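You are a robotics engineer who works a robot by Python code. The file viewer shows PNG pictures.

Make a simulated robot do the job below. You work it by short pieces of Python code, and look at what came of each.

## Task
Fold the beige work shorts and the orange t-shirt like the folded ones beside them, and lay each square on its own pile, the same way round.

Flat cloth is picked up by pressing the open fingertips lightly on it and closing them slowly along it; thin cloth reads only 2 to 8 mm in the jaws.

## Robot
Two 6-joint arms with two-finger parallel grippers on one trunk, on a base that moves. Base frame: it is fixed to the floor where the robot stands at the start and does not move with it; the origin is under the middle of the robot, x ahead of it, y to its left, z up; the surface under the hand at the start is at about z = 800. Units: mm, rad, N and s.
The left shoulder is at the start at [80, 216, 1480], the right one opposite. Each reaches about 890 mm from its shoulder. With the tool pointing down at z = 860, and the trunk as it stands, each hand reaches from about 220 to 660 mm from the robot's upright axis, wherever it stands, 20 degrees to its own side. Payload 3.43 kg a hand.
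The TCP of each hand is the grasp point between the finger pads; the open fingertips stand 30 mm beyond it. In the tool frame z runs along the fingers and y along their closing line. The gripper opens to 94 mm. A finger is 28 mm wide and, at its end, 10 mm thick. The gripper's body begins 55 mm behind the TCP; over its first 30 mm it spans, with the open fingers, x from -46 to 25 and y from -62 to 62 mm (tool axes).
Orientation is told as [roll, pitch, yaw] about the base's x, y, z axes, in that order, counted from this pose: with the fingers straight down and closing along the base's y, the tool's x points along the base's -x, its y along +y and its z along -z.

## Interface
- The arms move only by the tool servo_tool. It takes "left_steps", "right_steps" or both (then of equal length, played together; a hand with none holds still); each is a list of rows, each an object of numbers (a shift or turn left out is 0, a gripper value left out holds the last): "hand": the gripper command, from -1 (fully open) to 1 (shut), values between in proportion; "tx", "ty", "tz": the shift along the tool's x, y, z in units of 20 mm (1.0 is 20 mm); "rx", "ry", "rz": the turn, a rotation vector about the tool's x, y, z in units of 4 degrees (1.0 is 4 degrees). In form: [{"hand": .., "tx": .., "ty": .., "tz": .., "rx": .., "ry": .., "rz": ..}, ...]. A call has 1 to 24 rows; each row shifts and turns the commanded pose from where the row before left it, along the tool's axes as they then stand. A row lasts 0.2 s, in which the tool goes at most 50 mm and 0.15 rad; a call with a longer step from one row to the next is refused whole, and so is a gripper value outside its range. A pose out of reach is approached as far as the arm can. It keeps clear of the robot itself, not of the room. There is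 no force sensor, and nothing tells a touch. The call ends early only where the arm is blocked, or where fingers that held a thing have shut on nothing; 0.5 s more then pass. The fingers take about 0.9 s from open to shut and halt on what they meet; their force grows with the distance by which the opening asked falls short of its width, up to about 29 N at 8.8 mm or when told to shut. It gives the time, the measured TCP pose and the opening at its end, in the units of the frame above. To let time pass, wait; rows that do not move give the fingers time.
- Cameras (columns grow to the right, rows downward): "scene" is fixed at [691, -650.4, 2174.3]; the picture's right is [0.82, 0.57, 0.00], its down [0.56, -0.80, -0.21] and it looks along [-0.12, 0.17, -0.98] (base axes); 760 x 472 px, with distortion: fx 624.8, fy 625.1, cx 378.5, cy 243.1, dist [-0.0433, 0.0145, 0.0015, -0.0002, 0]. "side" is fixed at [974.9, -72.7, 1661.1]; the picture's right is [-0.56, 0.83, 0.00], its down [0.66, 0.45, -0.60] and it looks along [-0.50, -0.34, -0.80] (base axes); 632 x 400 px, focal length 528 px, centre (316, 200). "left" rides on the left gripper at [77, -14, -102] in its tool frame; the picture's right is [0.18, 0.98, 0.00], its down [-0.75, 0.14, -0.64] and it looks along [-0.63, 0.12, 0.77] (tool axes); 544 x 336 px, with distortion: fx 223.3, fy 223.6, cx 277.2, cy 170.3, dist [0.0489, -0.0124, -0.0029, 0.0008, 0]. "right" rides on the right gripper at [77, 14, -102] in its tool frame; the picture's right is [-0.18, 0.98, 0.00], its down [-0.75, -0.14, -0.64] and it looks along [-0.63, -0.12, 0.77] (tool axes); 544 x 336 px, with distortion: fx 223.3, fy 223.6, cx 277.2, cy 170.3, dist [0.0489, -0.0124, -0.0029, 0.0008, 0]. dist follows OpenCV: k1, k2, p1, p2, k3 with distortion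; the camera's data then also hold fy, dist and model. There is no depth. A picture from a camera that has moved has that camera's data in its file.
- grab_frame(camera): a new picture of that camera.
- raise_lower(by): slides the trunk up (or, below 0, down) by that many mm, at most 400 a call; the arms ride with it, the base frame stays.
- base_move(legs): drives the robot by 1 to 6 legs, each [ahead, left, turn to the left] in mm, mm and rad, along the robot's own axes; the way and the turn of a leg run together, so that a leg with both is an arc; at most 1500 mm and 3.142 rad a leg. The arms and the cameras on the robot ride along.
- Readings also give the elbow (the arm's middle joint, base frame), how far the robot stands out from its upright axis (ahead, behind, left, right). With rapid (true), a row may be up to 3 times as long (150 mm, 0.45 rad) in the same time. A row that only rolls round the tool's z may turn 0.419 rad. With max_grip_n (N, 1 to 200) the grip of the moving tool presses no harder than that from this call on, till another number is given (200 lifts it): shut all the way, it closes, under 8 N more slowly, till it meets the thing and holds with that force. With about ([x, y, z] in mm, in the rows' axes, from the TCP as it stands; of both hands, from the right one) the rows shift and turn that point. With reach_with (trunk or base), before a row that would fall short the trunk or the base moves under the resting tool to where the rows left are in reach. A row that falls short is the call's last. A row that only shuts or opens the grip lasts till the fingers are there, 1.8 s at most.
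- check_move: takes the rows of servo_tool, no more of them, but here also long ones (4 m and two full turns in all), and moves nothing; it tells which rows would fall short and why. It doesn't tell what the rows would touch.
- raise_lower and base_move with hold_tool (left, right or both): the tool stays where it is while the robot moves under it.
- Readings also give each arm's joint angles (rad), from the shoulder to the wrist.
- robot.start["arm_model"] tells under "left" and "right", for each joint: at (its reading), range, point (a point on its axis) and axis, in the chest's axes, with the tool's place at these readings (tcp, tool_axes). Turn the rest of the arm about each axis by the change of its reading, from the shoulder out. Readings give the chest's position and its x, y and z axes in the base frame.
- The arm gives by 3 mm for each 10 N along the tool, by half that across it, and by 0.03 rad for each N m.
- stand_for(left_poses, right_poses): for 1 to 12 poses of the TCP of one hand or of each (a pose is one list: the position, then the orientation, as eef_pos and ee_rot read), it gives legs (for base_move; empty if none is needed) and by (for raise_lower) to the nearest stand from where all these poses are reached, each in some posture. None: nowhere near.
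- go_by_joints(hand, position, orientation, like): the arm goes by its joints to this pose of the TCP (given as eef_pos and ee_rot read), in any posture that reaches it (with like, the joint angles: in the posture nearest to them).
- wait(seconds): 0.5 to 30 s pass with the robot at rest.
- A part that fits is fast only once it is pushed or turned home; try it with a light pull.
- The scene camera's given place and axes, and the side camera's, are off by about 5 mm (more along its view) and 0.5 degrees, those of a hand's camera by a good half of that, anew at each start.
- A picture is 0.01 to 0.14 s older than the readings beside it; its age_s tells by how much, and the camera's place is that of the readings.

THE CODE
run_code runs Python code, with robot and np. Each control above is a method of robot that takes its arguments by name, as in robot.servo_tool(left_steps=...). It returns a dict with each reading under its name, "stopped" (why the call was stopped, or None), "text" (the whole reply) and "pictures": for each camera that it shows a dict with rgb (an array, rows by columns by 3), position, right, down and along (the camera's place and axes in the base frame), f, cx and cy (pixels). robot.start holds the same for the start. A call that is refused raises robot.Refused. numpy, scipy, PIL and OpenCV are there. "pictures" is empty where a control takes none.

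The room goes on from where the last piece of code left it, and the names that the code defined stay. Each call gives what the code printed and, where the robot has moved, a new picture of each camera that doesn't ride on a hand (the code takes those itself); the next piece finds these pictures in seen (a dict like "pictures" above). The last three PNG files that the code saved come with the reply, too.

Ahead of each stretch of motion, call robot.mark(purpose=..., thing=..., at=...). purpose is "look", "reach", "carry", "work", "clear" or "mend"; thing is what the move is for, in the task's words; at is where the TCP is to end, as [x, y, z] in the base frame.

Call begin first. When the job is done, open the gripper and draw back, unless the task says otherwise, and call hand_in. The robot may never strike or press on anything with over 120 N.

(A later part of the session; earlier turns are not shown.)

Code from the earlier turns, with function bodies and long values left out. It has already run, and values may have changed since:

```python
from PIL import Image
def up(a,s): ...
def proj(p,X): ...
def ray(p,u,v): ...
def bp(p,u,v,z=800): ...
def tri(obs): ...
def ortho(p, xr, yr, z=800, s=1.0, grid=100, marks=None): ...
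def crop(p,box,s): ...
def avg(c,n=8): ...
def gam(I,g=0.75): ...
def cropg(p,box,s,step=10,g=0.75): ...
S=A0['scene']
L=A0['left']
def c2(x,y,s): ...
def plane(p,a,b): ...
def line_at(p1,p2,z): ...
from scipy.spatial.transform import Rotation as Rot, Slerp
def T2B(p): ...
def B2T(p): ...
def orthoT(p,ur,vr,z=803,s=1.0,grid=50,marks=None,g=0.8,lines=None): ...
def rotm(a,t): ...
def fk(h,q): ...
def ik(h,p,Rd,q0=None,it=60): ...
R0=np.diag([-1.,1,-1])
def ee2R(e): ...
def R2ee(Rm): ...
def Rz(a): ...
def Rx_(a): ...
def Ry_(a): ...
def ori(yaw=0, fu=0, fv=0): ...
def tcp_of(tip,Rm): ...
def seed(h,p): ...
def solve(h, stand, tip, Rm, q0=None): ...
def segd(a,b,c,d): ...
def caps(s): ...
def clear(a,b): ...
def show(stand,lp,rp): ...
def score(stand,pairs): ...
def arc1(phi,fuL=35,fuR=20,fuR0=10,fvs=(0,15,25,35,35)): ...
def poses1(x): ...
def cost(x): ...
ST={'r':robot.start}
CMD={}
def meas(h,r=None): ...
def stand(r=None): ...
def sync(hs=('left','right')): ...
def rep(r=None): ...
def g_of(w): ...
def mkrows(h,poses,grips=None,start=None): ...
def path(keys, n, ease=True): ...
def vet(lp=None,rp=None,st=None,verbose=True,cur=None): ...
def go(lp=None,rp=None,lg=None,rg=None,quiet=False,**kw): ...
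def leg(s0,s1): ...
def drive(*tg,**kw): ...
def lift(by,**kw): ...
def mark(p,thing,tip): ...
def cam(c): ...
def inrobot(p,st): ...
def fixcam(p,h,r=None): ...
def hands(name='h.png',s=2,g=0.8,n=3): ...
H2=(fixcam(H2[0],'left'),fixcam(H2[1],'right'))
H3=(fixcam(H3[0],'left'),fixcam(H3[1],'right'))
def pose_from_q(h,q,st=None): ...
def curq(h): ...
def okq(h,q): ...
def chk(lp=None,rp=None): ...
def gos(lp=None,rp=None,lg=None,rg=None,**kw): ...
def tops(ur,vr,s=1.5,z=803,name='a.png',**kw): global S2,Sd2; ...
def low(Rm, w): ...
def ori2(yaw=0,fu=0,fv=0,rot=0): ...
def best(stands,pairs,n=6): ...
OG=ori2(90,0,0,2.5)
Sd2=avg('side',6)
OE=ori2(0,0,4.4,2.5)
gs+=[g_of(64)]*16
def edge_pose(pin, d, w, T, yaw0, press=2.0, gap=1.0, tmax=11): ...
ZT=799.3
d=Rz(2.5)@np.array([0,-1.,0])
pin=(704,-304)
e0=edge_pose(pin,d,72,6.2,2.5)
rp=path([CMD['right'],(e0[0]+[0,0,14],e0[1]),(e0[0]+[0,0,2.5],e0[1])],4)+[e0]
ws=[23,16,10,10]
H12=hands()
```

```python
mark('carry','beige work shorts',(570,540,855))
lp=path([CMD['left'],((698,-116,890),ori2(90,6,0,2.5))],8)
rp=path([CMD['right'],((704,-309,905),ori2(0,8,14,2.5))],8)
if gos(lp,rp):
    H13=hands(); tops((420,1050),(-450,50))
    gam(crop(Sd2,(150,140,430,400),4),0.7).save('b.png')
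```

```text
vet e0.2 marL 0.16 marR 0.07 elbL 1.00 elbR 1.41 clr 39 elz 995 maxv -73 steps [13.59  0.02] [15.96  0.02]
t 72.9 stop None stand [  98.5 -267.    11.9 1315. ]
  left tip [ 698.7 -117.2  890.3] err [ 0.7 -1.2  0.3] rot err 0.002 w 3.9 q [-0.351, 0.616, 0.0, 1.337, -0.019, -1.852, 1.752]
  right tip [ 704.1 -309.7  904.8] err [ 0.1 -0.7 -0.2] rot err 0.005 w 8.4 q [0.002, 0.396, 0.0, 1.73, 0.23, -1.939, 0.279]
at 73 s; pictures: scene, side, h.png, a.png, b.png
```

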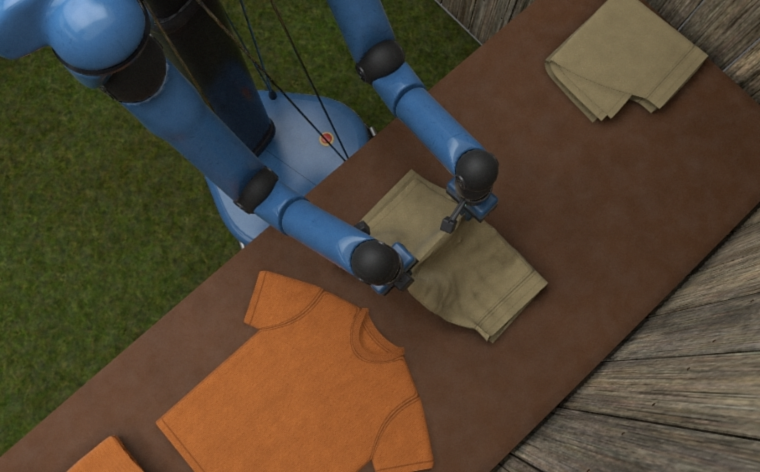

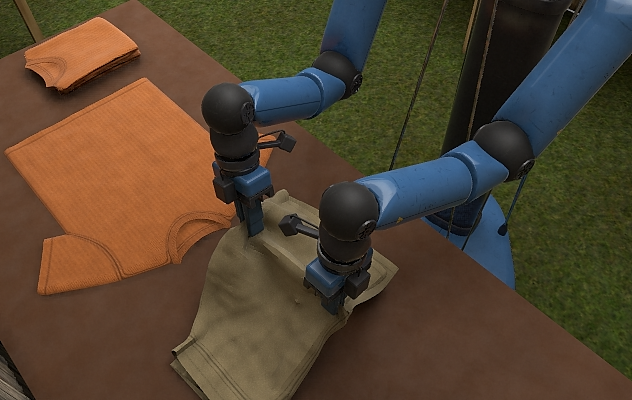

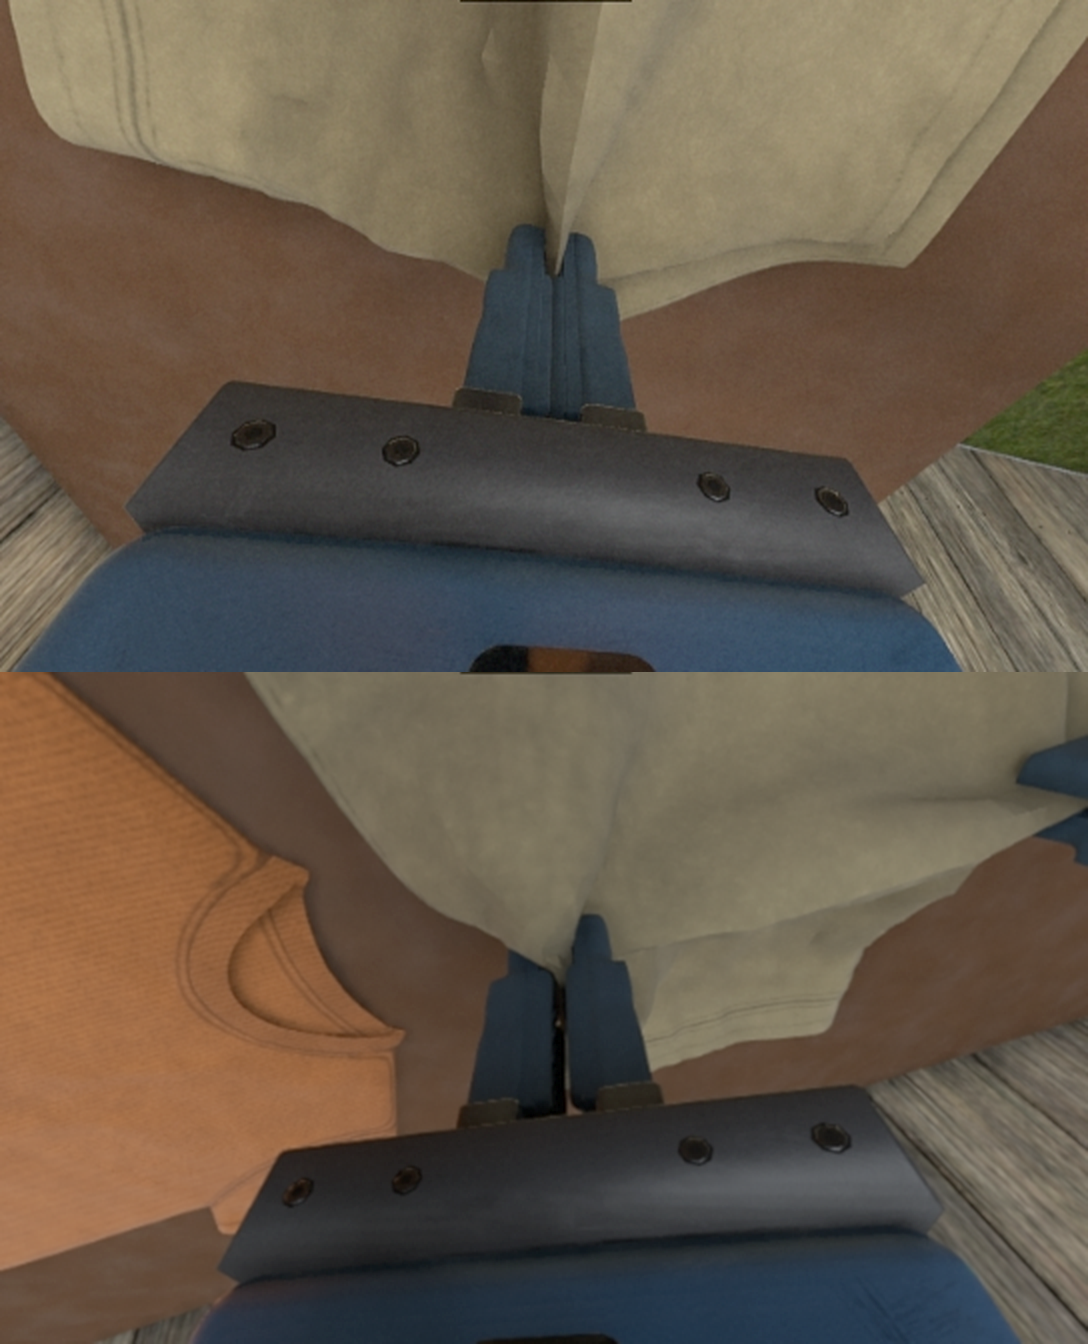

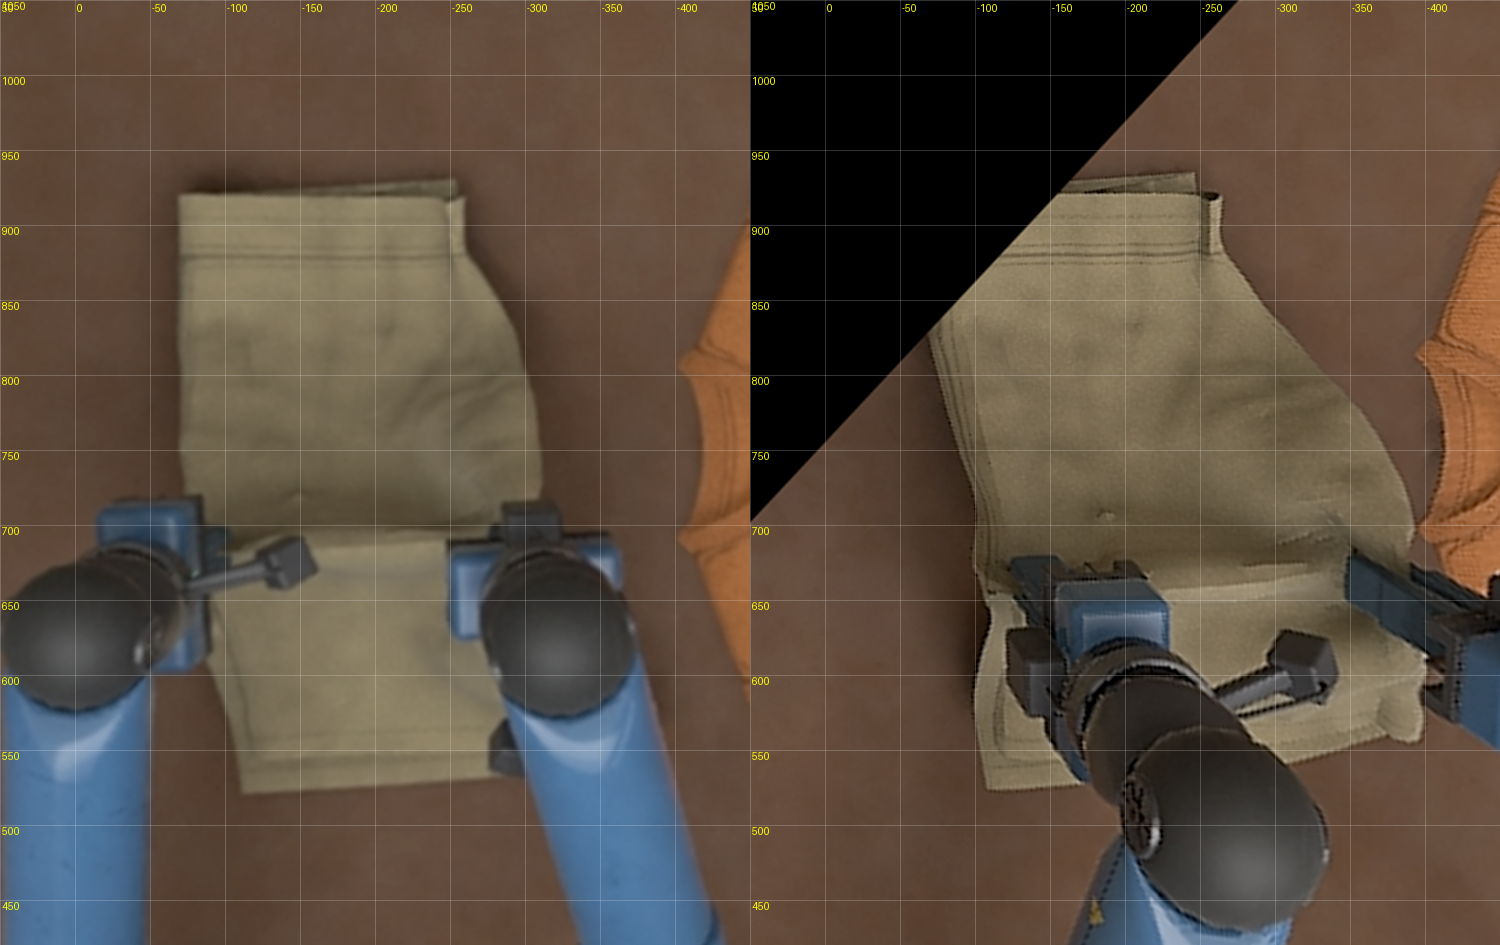

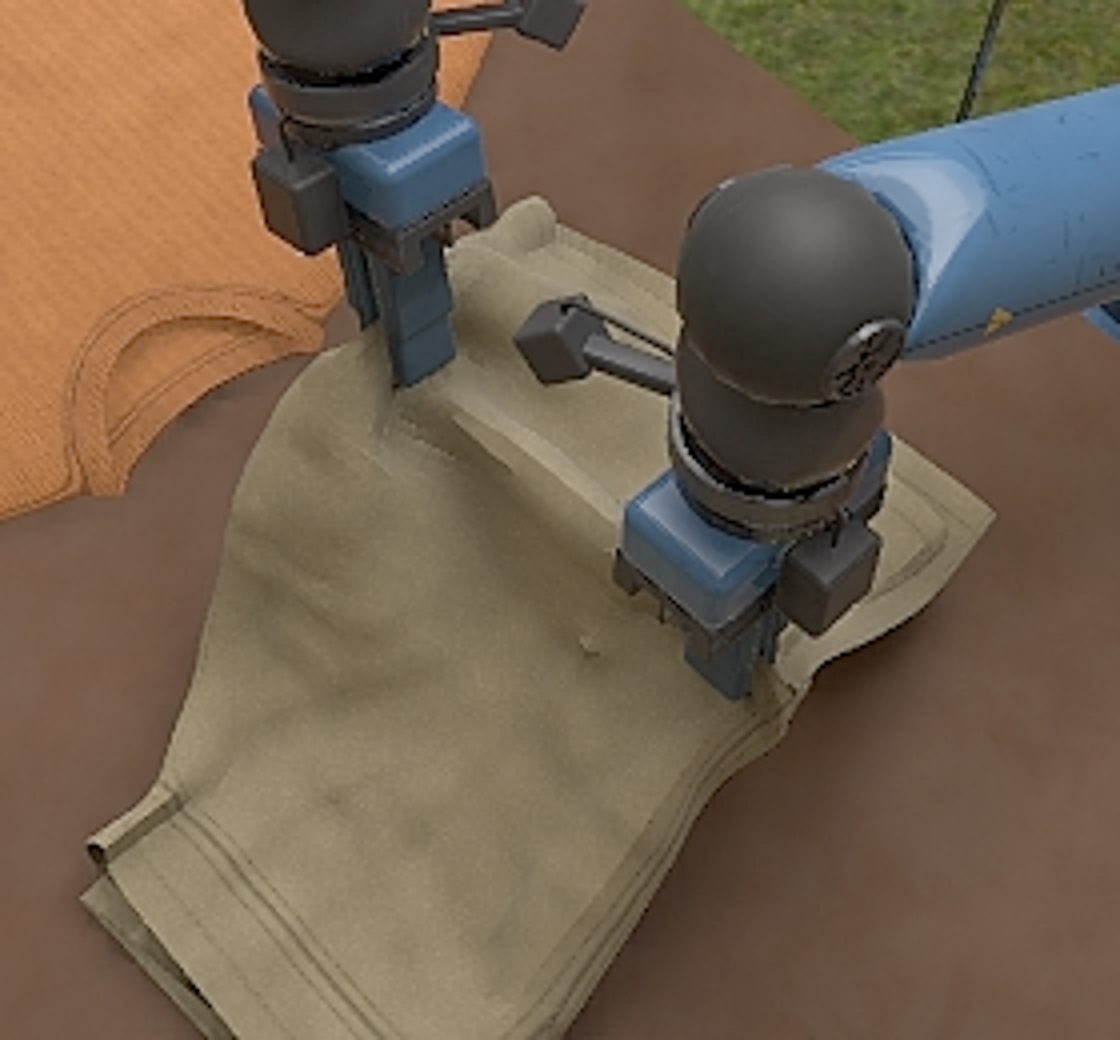

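```python
r=lift(188)
H14=hands()
S2=avg('scene',3); Sd2=avg('side',3)
gam(crop(Sd2,(120,100,480,400),3.5),0.7).save('b.png')
gam(crop(S2,(330,120,600,360),4),0.7).save('a.png')
```

```text
t 76.0 stop None stand [  98.9 -267.    11.9 1503. ]
  left tip [ 698.6 -116.9 1077.2] err [0. 0. 0.] rot err 0.000 w 3.9 q [-0.351, 0.614, 0.0, 1.337, -0.017, -1.85, 1.752]
  right tip [ 704.3 -309.3 1091.3] err [0. 0. 0.] rot err 0.000 w 8.4 q [0.002, 0.394, 0.0, 1.73, 0.23, -1.936, 0.279]
at 78 s; pictures: scene, side, h.png, b.png, a.png
```

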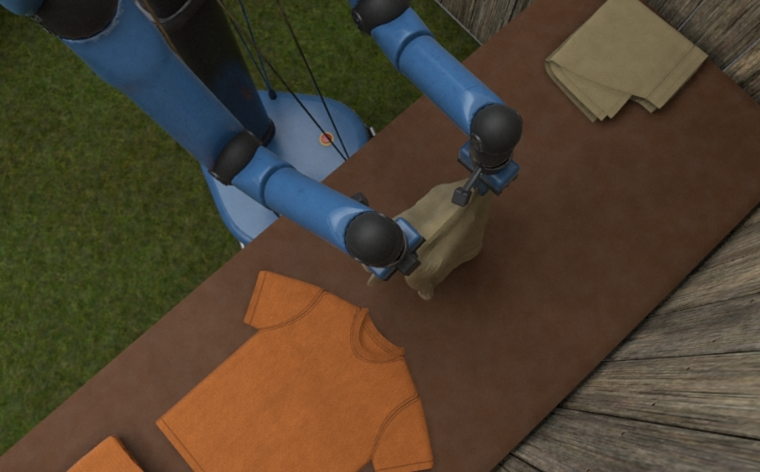

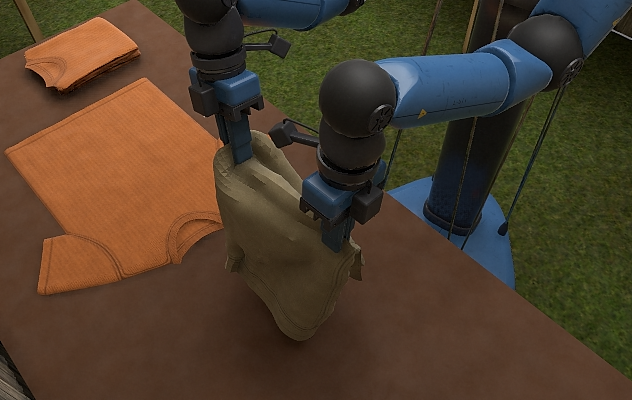

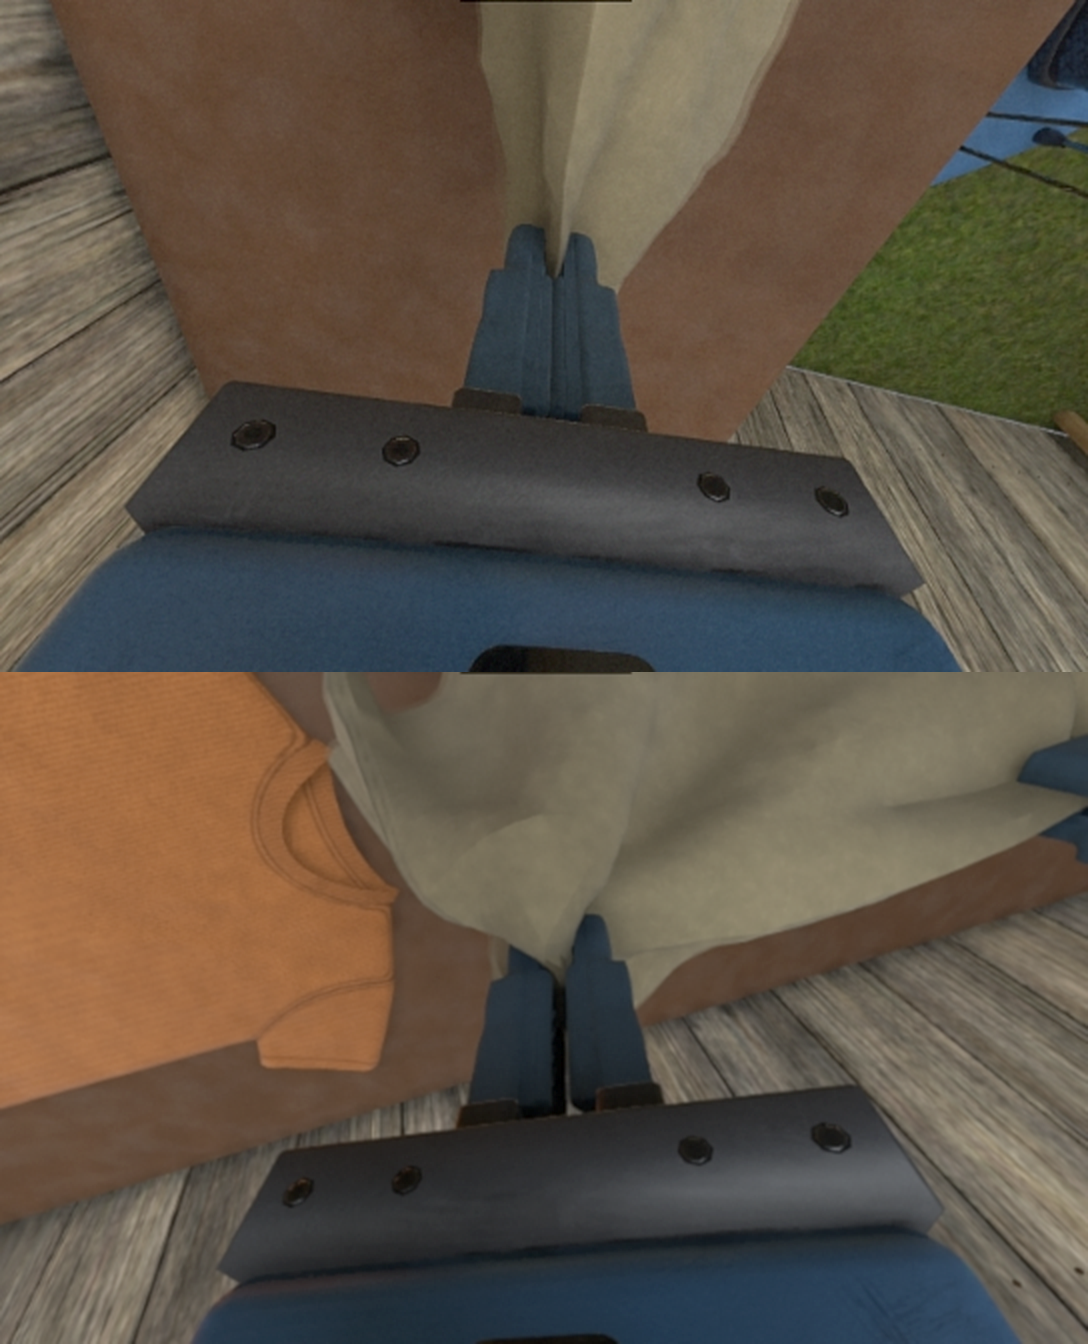

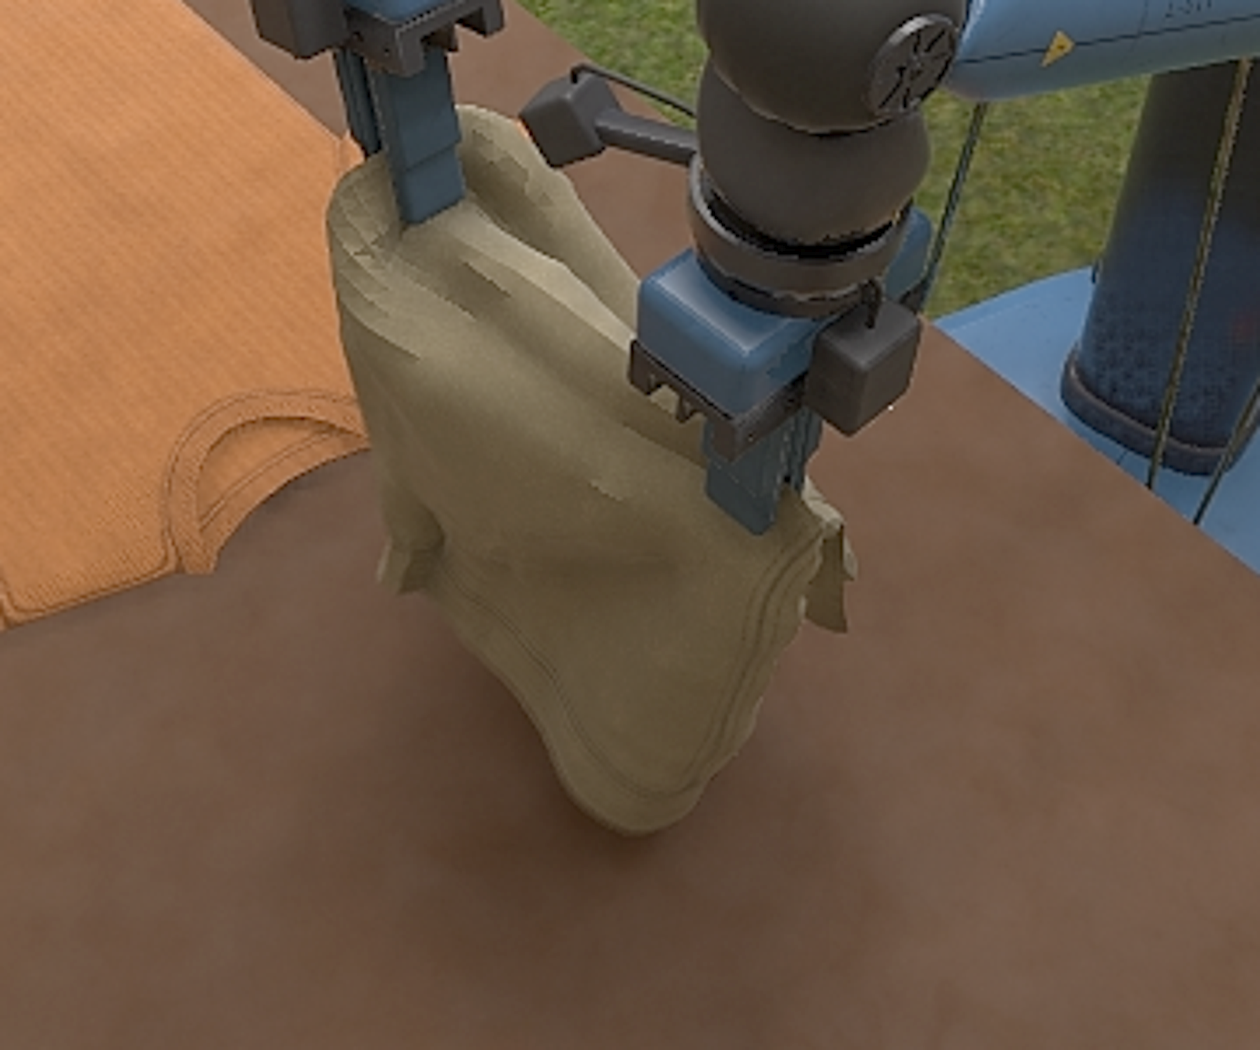

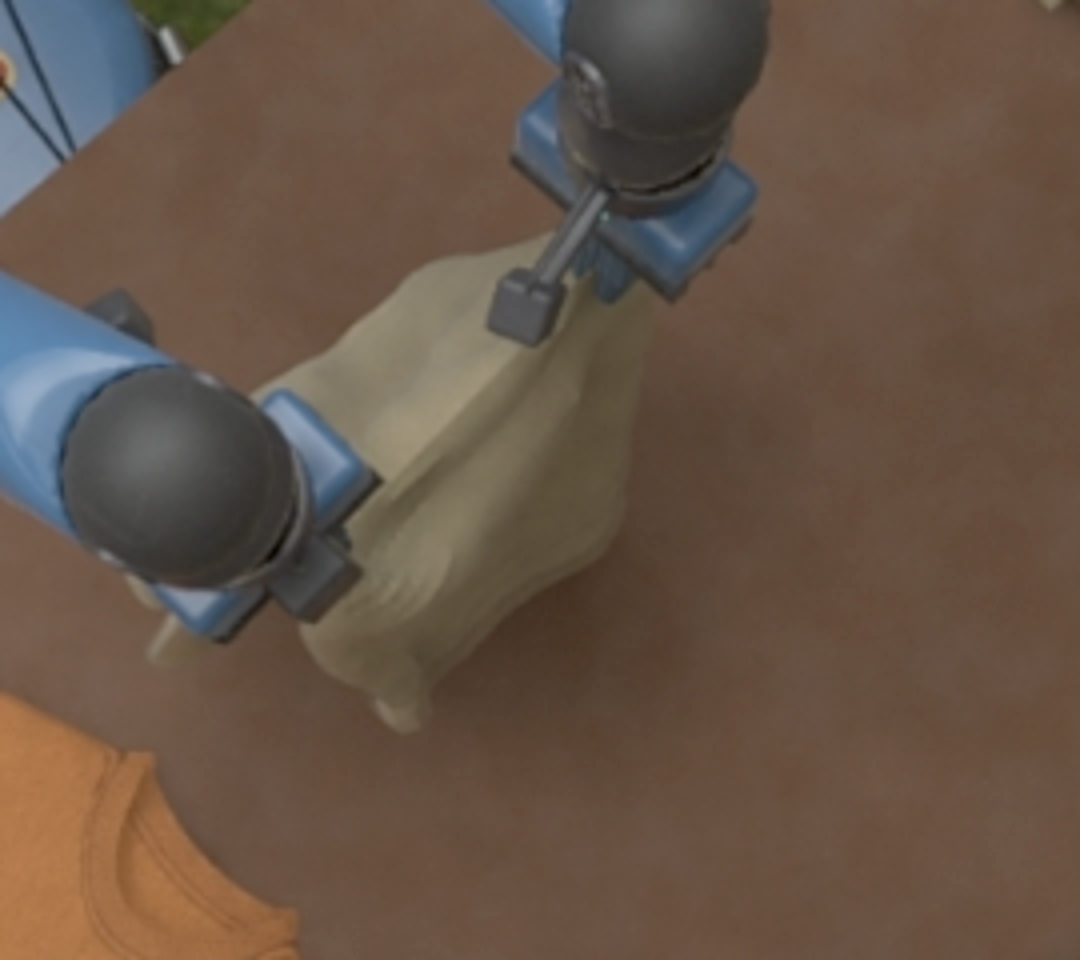

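```python
for nm,a,b in [('waist centre',(302.9,338.6),(483.7,256.2)),('waist side',(232.9,269.1),(431.2,302.5))]:
    X,e=tri([(Sd2,*a),(S2,*b)]); print(nm,B2T(X).round(),e)
# pile corners from the left hand's earlier pictures and the scene camera
Lf=fixcam(L,'left',robot.start)
C={'nearR_top':[(H2[0],*c2(664,192,2)),(H3[0],*c2(731,343,2)),(S,530+150/7-.5,420/7-.5)],
   'nearL_top':[(H2[0],*c2(1033,234,2)),(Lf,300+1212/6-.5,125+380/6-.5)],
   'waistL':[(H2[0],*c2(845,448,2)),(S,530+1248/7-.5,388/7-.5),(H3[0],*c2(938,614,2))]}
for k,o in C.items():
    X,e=tri(o); print(k,B2T(X).round(),e)
a=orthoT(H2[0],(480,860),(230,660),z=832,s=2.2); b=orthoT(S,(480,860),(230,660),z=832,s=2.2)
Image.fromarray(np.hstack([np.array(a),np.array(b)])).save('a.png')
```

```text
waist centre [ 766. -129.  818.] [array([-9.8,  4. ]), array([-2.8, -7.4])]
waist side [ 770. -294.  849.] [array([-4.8,  2. ]), array([-1.7, -3.9])]
nearR_top [553. 312. 828.] [array([0.1, 0.8]), array([ 1.1, -0.1]), array([-0.6,  0.3])]
nearL_top [535. 587. 829.] [array([ 0.5, -0.5]), array([-0.5,  0.3])]
waistL [797. 606. 829.] [array([-1.8,  0.5]), array([ 0.3, -1. ]), array([ 0.6, -1. ])]
at 78 s; pictures: a.png
```

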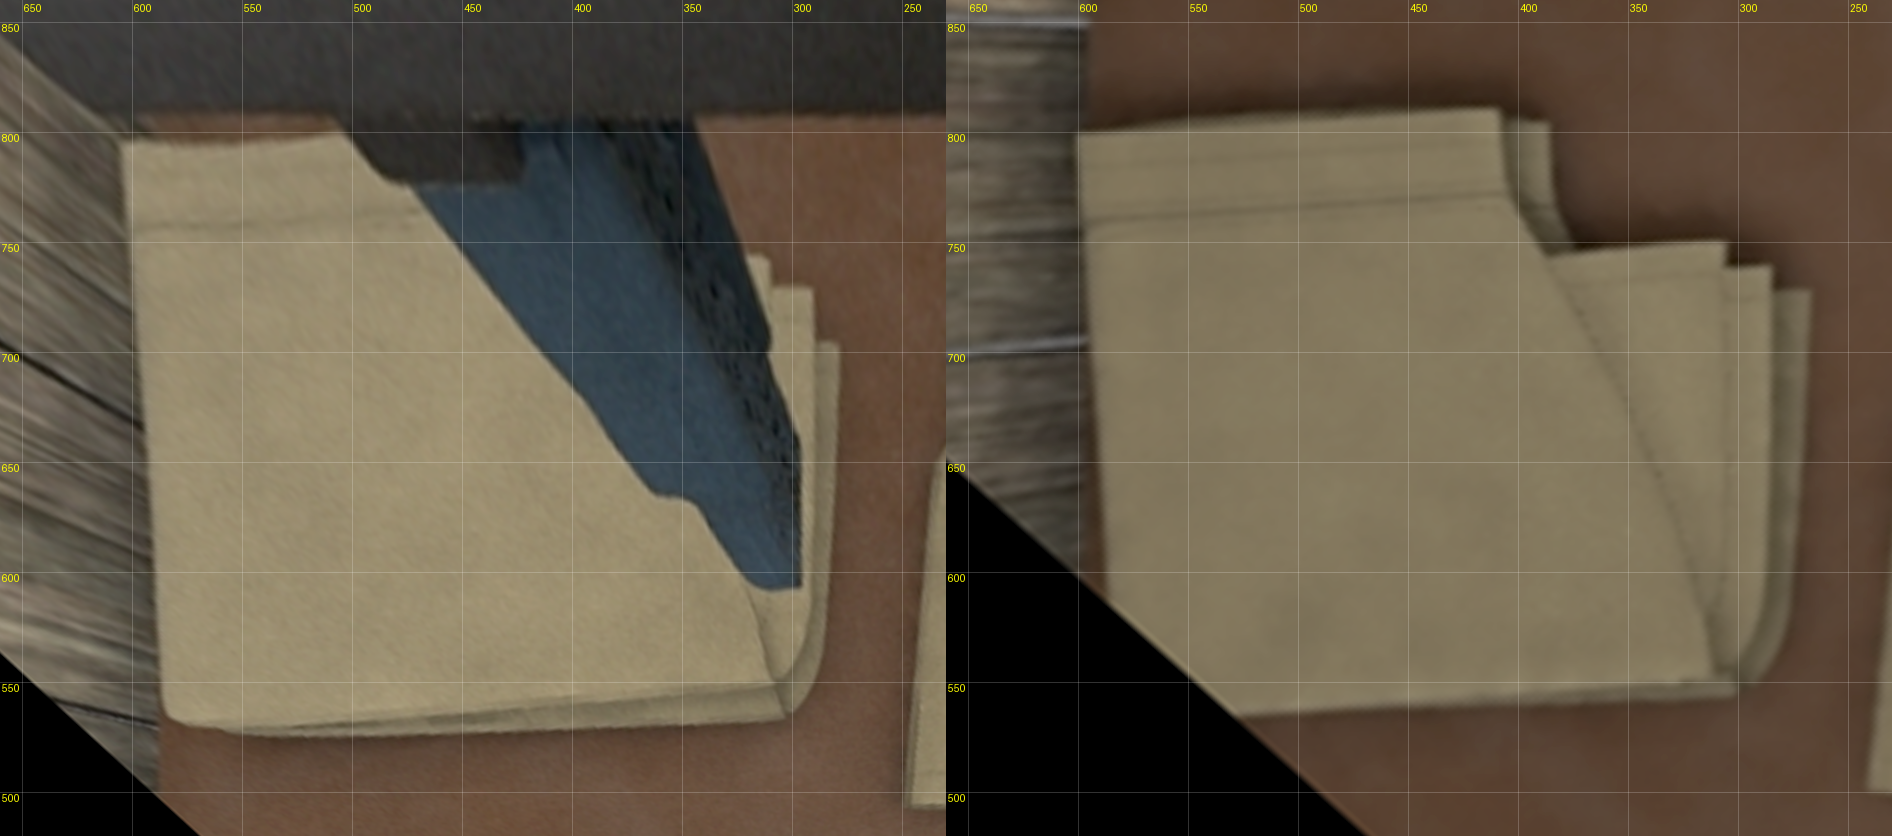

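```python
def xfer(pose,sa,sb):
    # pose wanted at stand sa -> the same arm posture at stand sb
    Rr=Rz(sb[2]-sa[2]); oa=np.array([sa[0],sa[1],sa[3]]); ob=np.array([sb[0],sb[1],sb[3]])
    return (Rr@(np.asarray(pose[0],float)-oa)+ob,Rr@pose[1])
PR=3.6; eu=Rz(PR)@np.array([1.,0,0]); ev=Rz(PR)@np.array([0,1.,0]); ez=np.array([0,0,1.])
APX=np.array([536,550,0.])
def drape(s,z,fu,cd):
    # s: how far the fold is still beyond its final place; cd: the cloth's direction from the vertical
    c=np.sin(np.radians(cd))*eu-np.cos(np.radians(cd))*ez
    a=APX+s*eu+z*ez
    return (a+18*c,ori2(90,fu,0,PR)),(a-193*ev+3*c,ori2(0,fu,14,PR))
SD=(85,250,15,1503)
seq=[drape(295,1135,30,10),drape(280,1060,33,20),drape(240,1020,36,25),drape(130,945,42,45),drape(0,852,50,70)]
for p in seq: print(show(SD,*p))
a,b=seq[0]; s=stand()
la,rb=xfer(a,SD,s),xfer(b,SD,s); print(la[0].round(),rb[0].round())
lp=path([CMD['left'],la],11); rp=path([CMD['right'],rb],11)
vet(lp,rp); print(chk(lp,rp))
```

```text
L e0 q[-0.13  0.85  0.92  0.04 -1.25  1.5 ] m0.75 elz1292 | R e0 q[-0.2   0.7   1.23 -0.   -1.36  0.47] m0.64 elz1250 | clr 41
L e0 q[-0.12  0.75  0.86  0.05 -1.04  1.48] m0.83 elz1263 | R e0 q[-0.22  0.59  1.18 -0.04 -1.15  0.5 ] m0.76 elz1222 | clr 41
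L e0 q[-0.12  0.57  1.05  0.06 -0.99  1.47] m0.86 elz1217 | R e0 q[-0.27  0.43  1.29 -0.1  -1.06  0.57] m0.71 elz1190 | clr 40
L e0 q[-0.09  0.19  1.35  0.1  -0.81  1.43] m0.89 elz1154 | R e0 q[-0.42  0.12  1.46 -0.32 -0.87  0.83] m0.56 elz1148 | clr 38
L e0 q[-0.04 -0.14  1.36  0.34 -0.38  1.15] m0.94 elz1139 | R e0 q[-0.75 -0.09  1.32 -0.93 -0.72  1.63] m0.23 elz1139 | clr 35
[ 864.   10. 1117.] [ 863. -183. 1132.]
vet e0.1 marL 0.18 marR 0.10 elbL 0.92 elbR 1.23 clr 41 elz 1185 maxv 9 steps [23.41  0.05] [22.93  0.05]
True
at 80 s; pictures: scene, side
```

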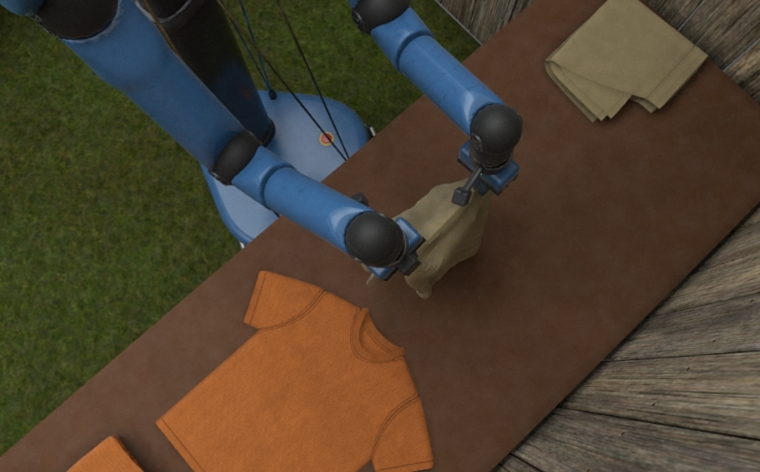

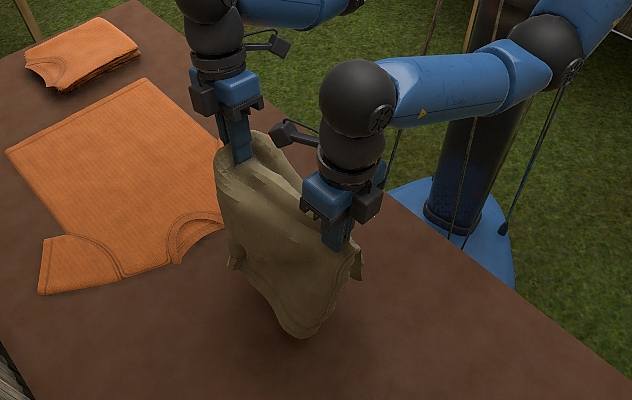

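```python
go(lp,rp)
Sd2=avg('side',2); gam(crop(Sd2,(250,150,632,400),3),0.7).save('b.png')
r=drive((85,247,15))
H15=hands()
S2=avg('scene',3); gam(crop(S2,(500,0,760,200),5),0.7).save('a.png')
```

```text
t 82.9 stop None stand [  99.  -266.7   11.9 1503. ]
  left tip [ 864.     9.8 1119.4] err [ 0.2 -0.5  2.2] rot err 0.002 w 3.9 q [-0.129, 0.852, 0.0, 0.932, 0.035, -1.26, 1.497]
  right tip [ 863.2 -183.4 1133.5] err [ 0.5 -0.6  1.4] rot err 0.004 w 8.4 q [-0.202, 0.703, 0.0, 1.239, -0.002, -1.37, 0.471]
t 86.7 stop None stand [  83.8  234.9   15.4 1503. ]
  left tip [ 829.5  559.1 1119.9] err [0. 0. 0.] rot err 0.000 w 3.9 q [-0.129, 0.85, 0.0, 0.935, 0.035, -1.262, 1.497]
  right tip [ 841.1  366.5 1133.8] err [0. 0. 0.] rot err 0.000 w 8.4 q [-0.202, 0.703, 0.0, 1.241, -0.003, -1.37, 0.471]
at 88 s; pictures: scene, side, b.png, h.png, a.png
```

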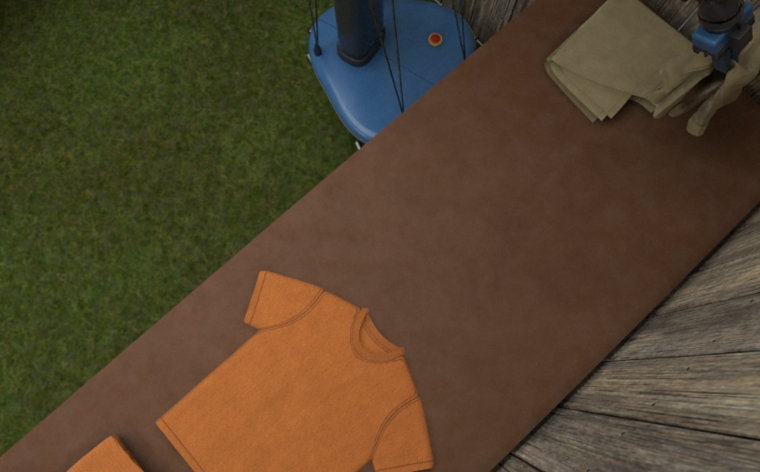

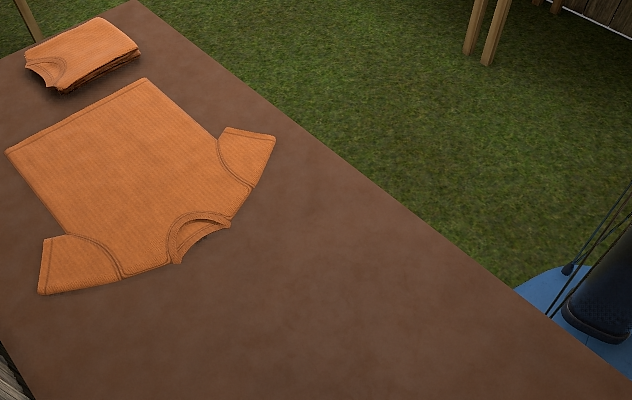

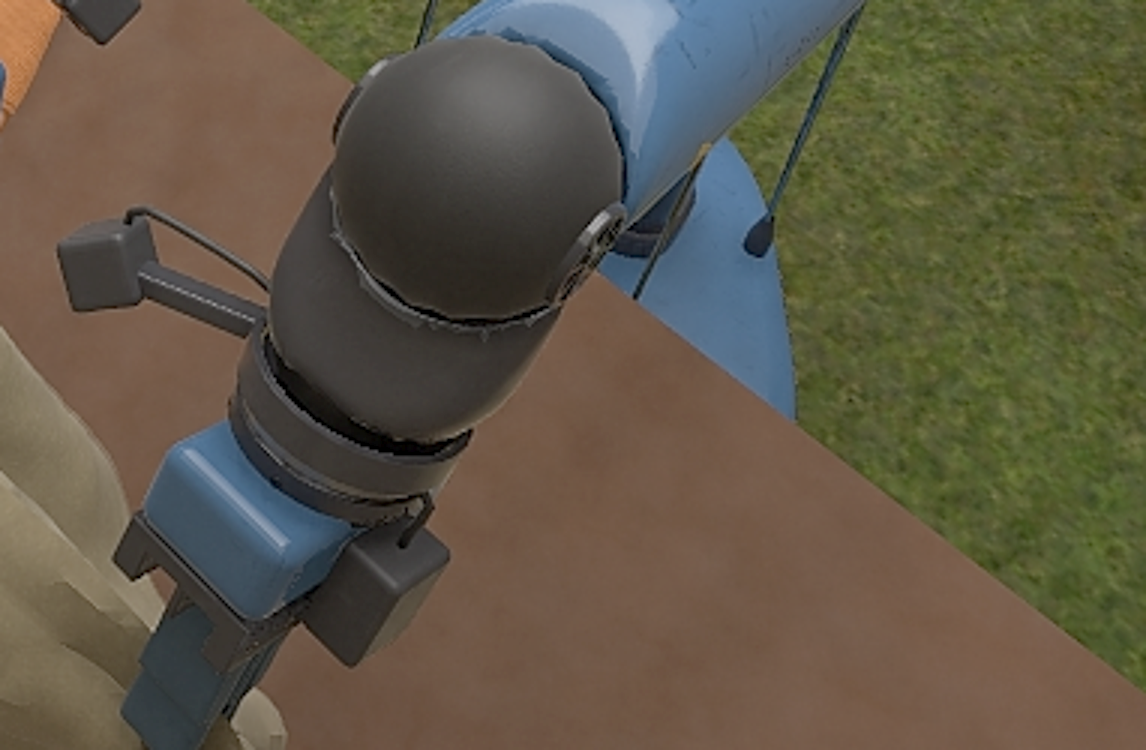

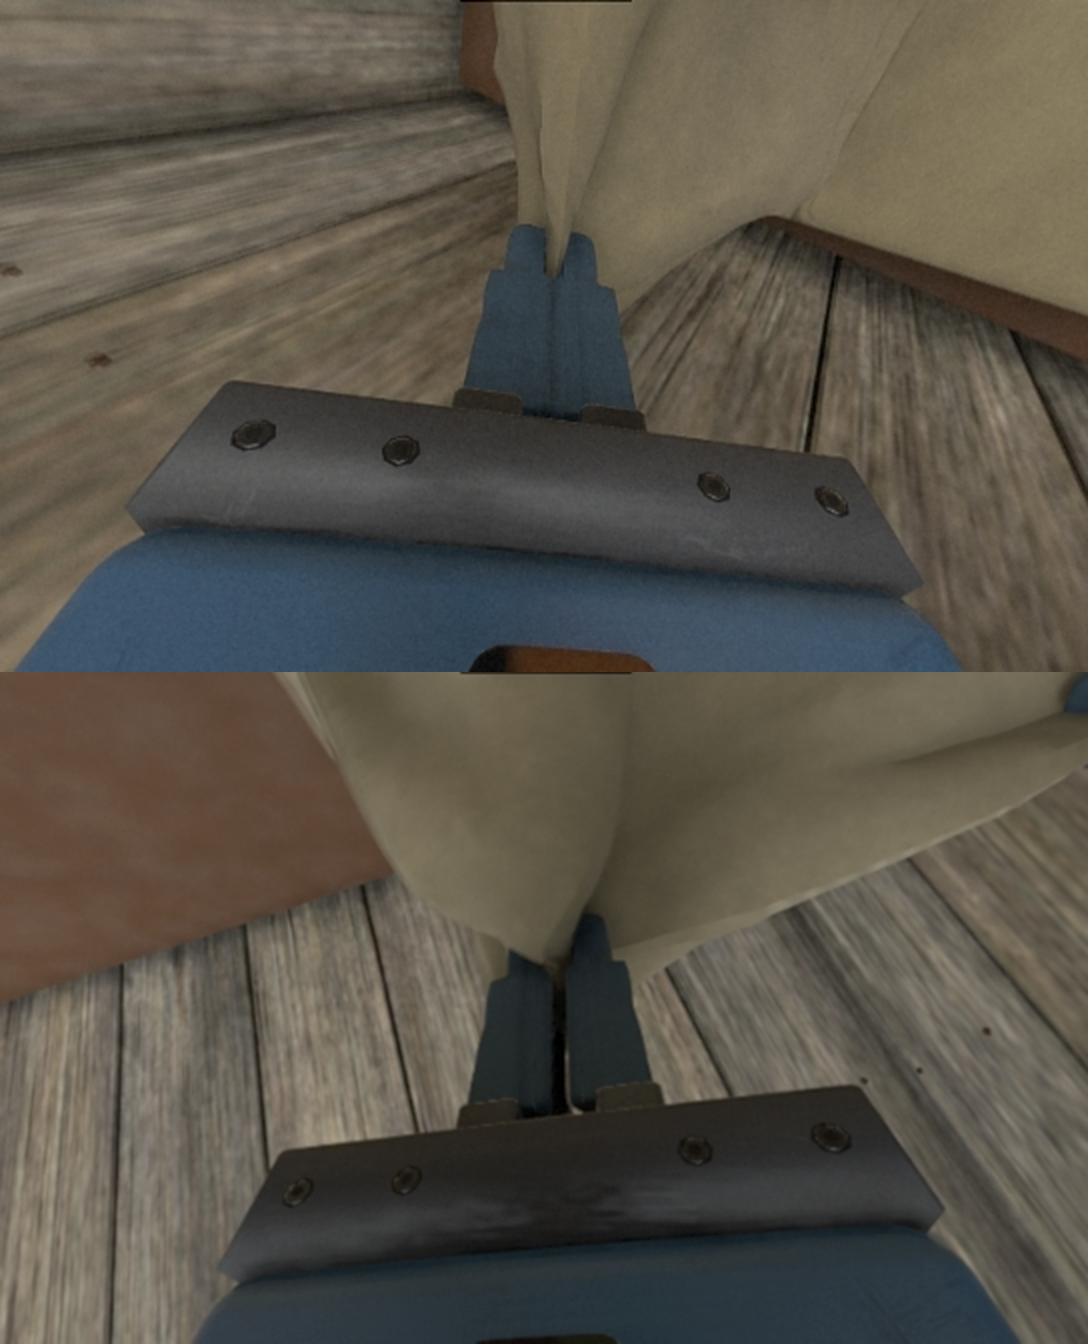

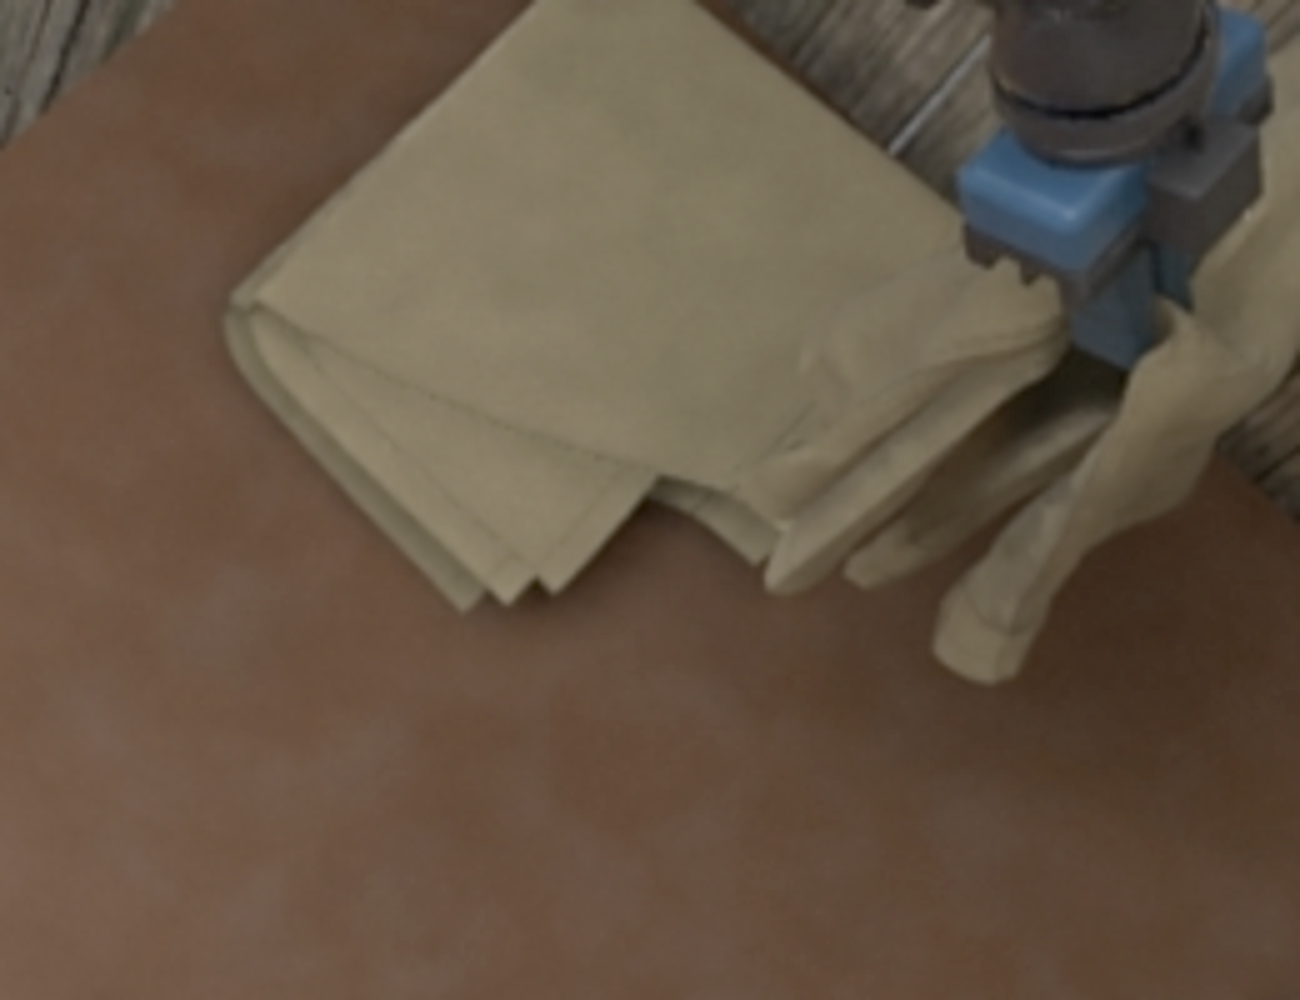

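```python
r=robot.grab_frame(camera='scene'); print([k for k in r if k!='pictures'])
if 'left_eef_pos' in r: ST['r']=r; sync(); rep()
S2=avg('scene',6)
orthoT(S2,(600,1000),(200,620),z=900,s=2.6,g=0.65).save('a.png')
```

```text
['stopped', 'text', 'taken']
at 88 s; pictures: a.png
```

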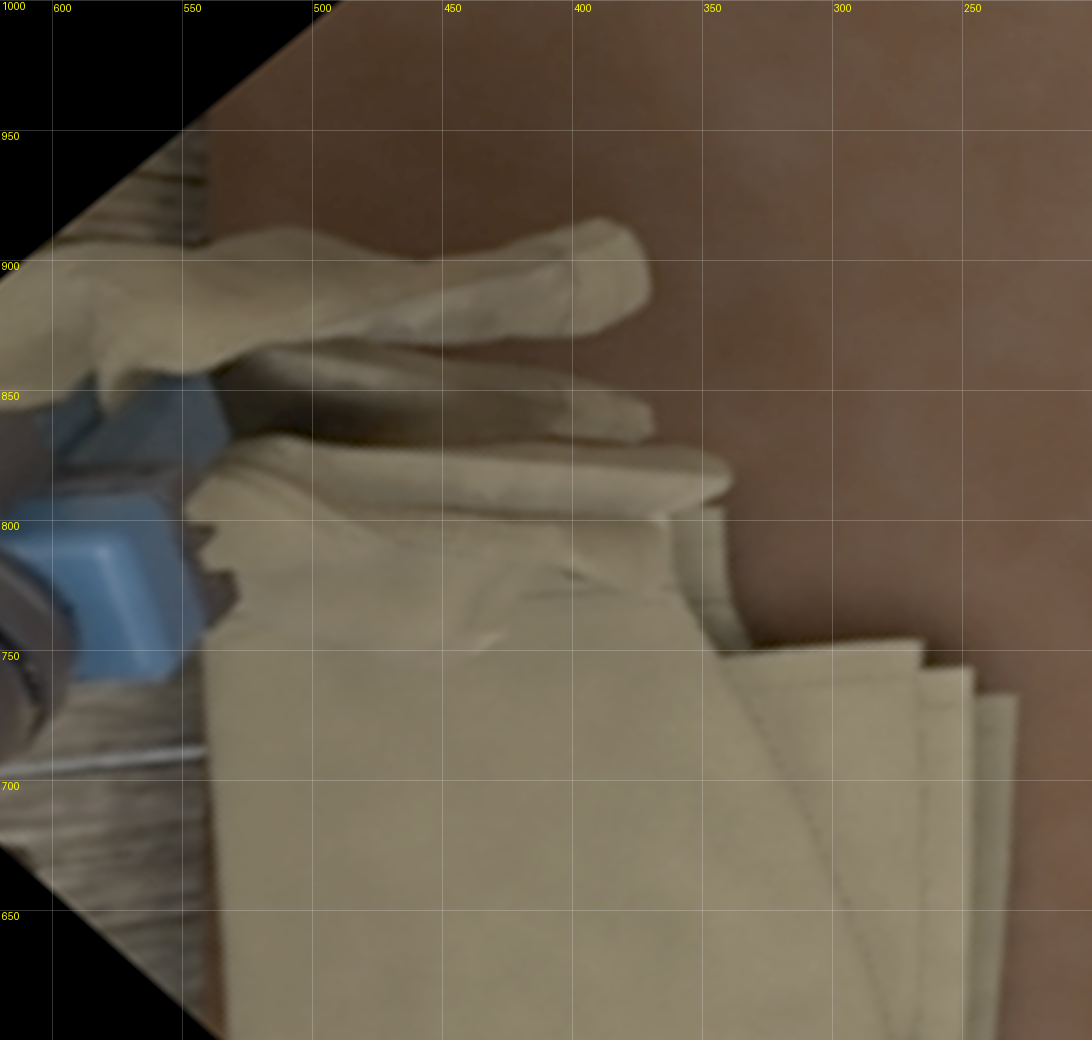

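```python
r=robot.wait(seconds=0.5); ST['r']=r; sync(); rep()
K=[drape(322,1085,32,15),drape(287,1035,34,20),drape(218,1003,38,30),drape(150,955,42,42)]
lp=path([CMD['left']]+[k[0] for k in K],15); rp=path([CMD['right']]+[k[1] for k in K],15)
if gos(lp,rp):
    H16=hands()
    S2=avg('scene',4); orthoT(S2,(480,1000),(200,680),z=850,s=2.2,g=0.65).save('a.png')
```

```text
t 88.9 stop None stand [  83.7  238.6   15.5 1503. ]
  left tip [ 829.4  561.9 1119.2] err [0. 0. 0.] rot err 0.000 w 3.9 q [-0.131, 0.85, 0.0, 0.935, 0.035, -1.262, 1.497]
  right tip [ 840.9  369.8 1133.3] err [0. 0. 0.] rot err 0.000 w 8.4 q [-0.202, 0.703, 0.0, 1.239, -0.003, -1.37, 0.473]
vet e0.6 marL 0.20 marR 0.57 elbL 0.23 elbR 0.95 clr 38 elz 1153 maxv 562 steps [2.6e+01 2.0e-02] [2.692e+01 2.000e-02]
t 93.0 stop None stand [  83.2  238.6   15.5 1503. ]
  left tip [697.9 558.9 941.3] err [ 0.1 -1.3 -0.3] rot err 0.004 w 3.9 q [-0.087, 0.262, 0.0, 1.279, 0.11, -0.819, 1.407]
  right tip [699.7 366.8 953.5] err [-0.2 -0.1  0.8] rot err 0.004 w 8.4 q [-0.407, 0.182, 0.0, 1.412, -0.314, -0.883, 0.815]
at 93 s; pictures: scene, side, h.png, a.png
```

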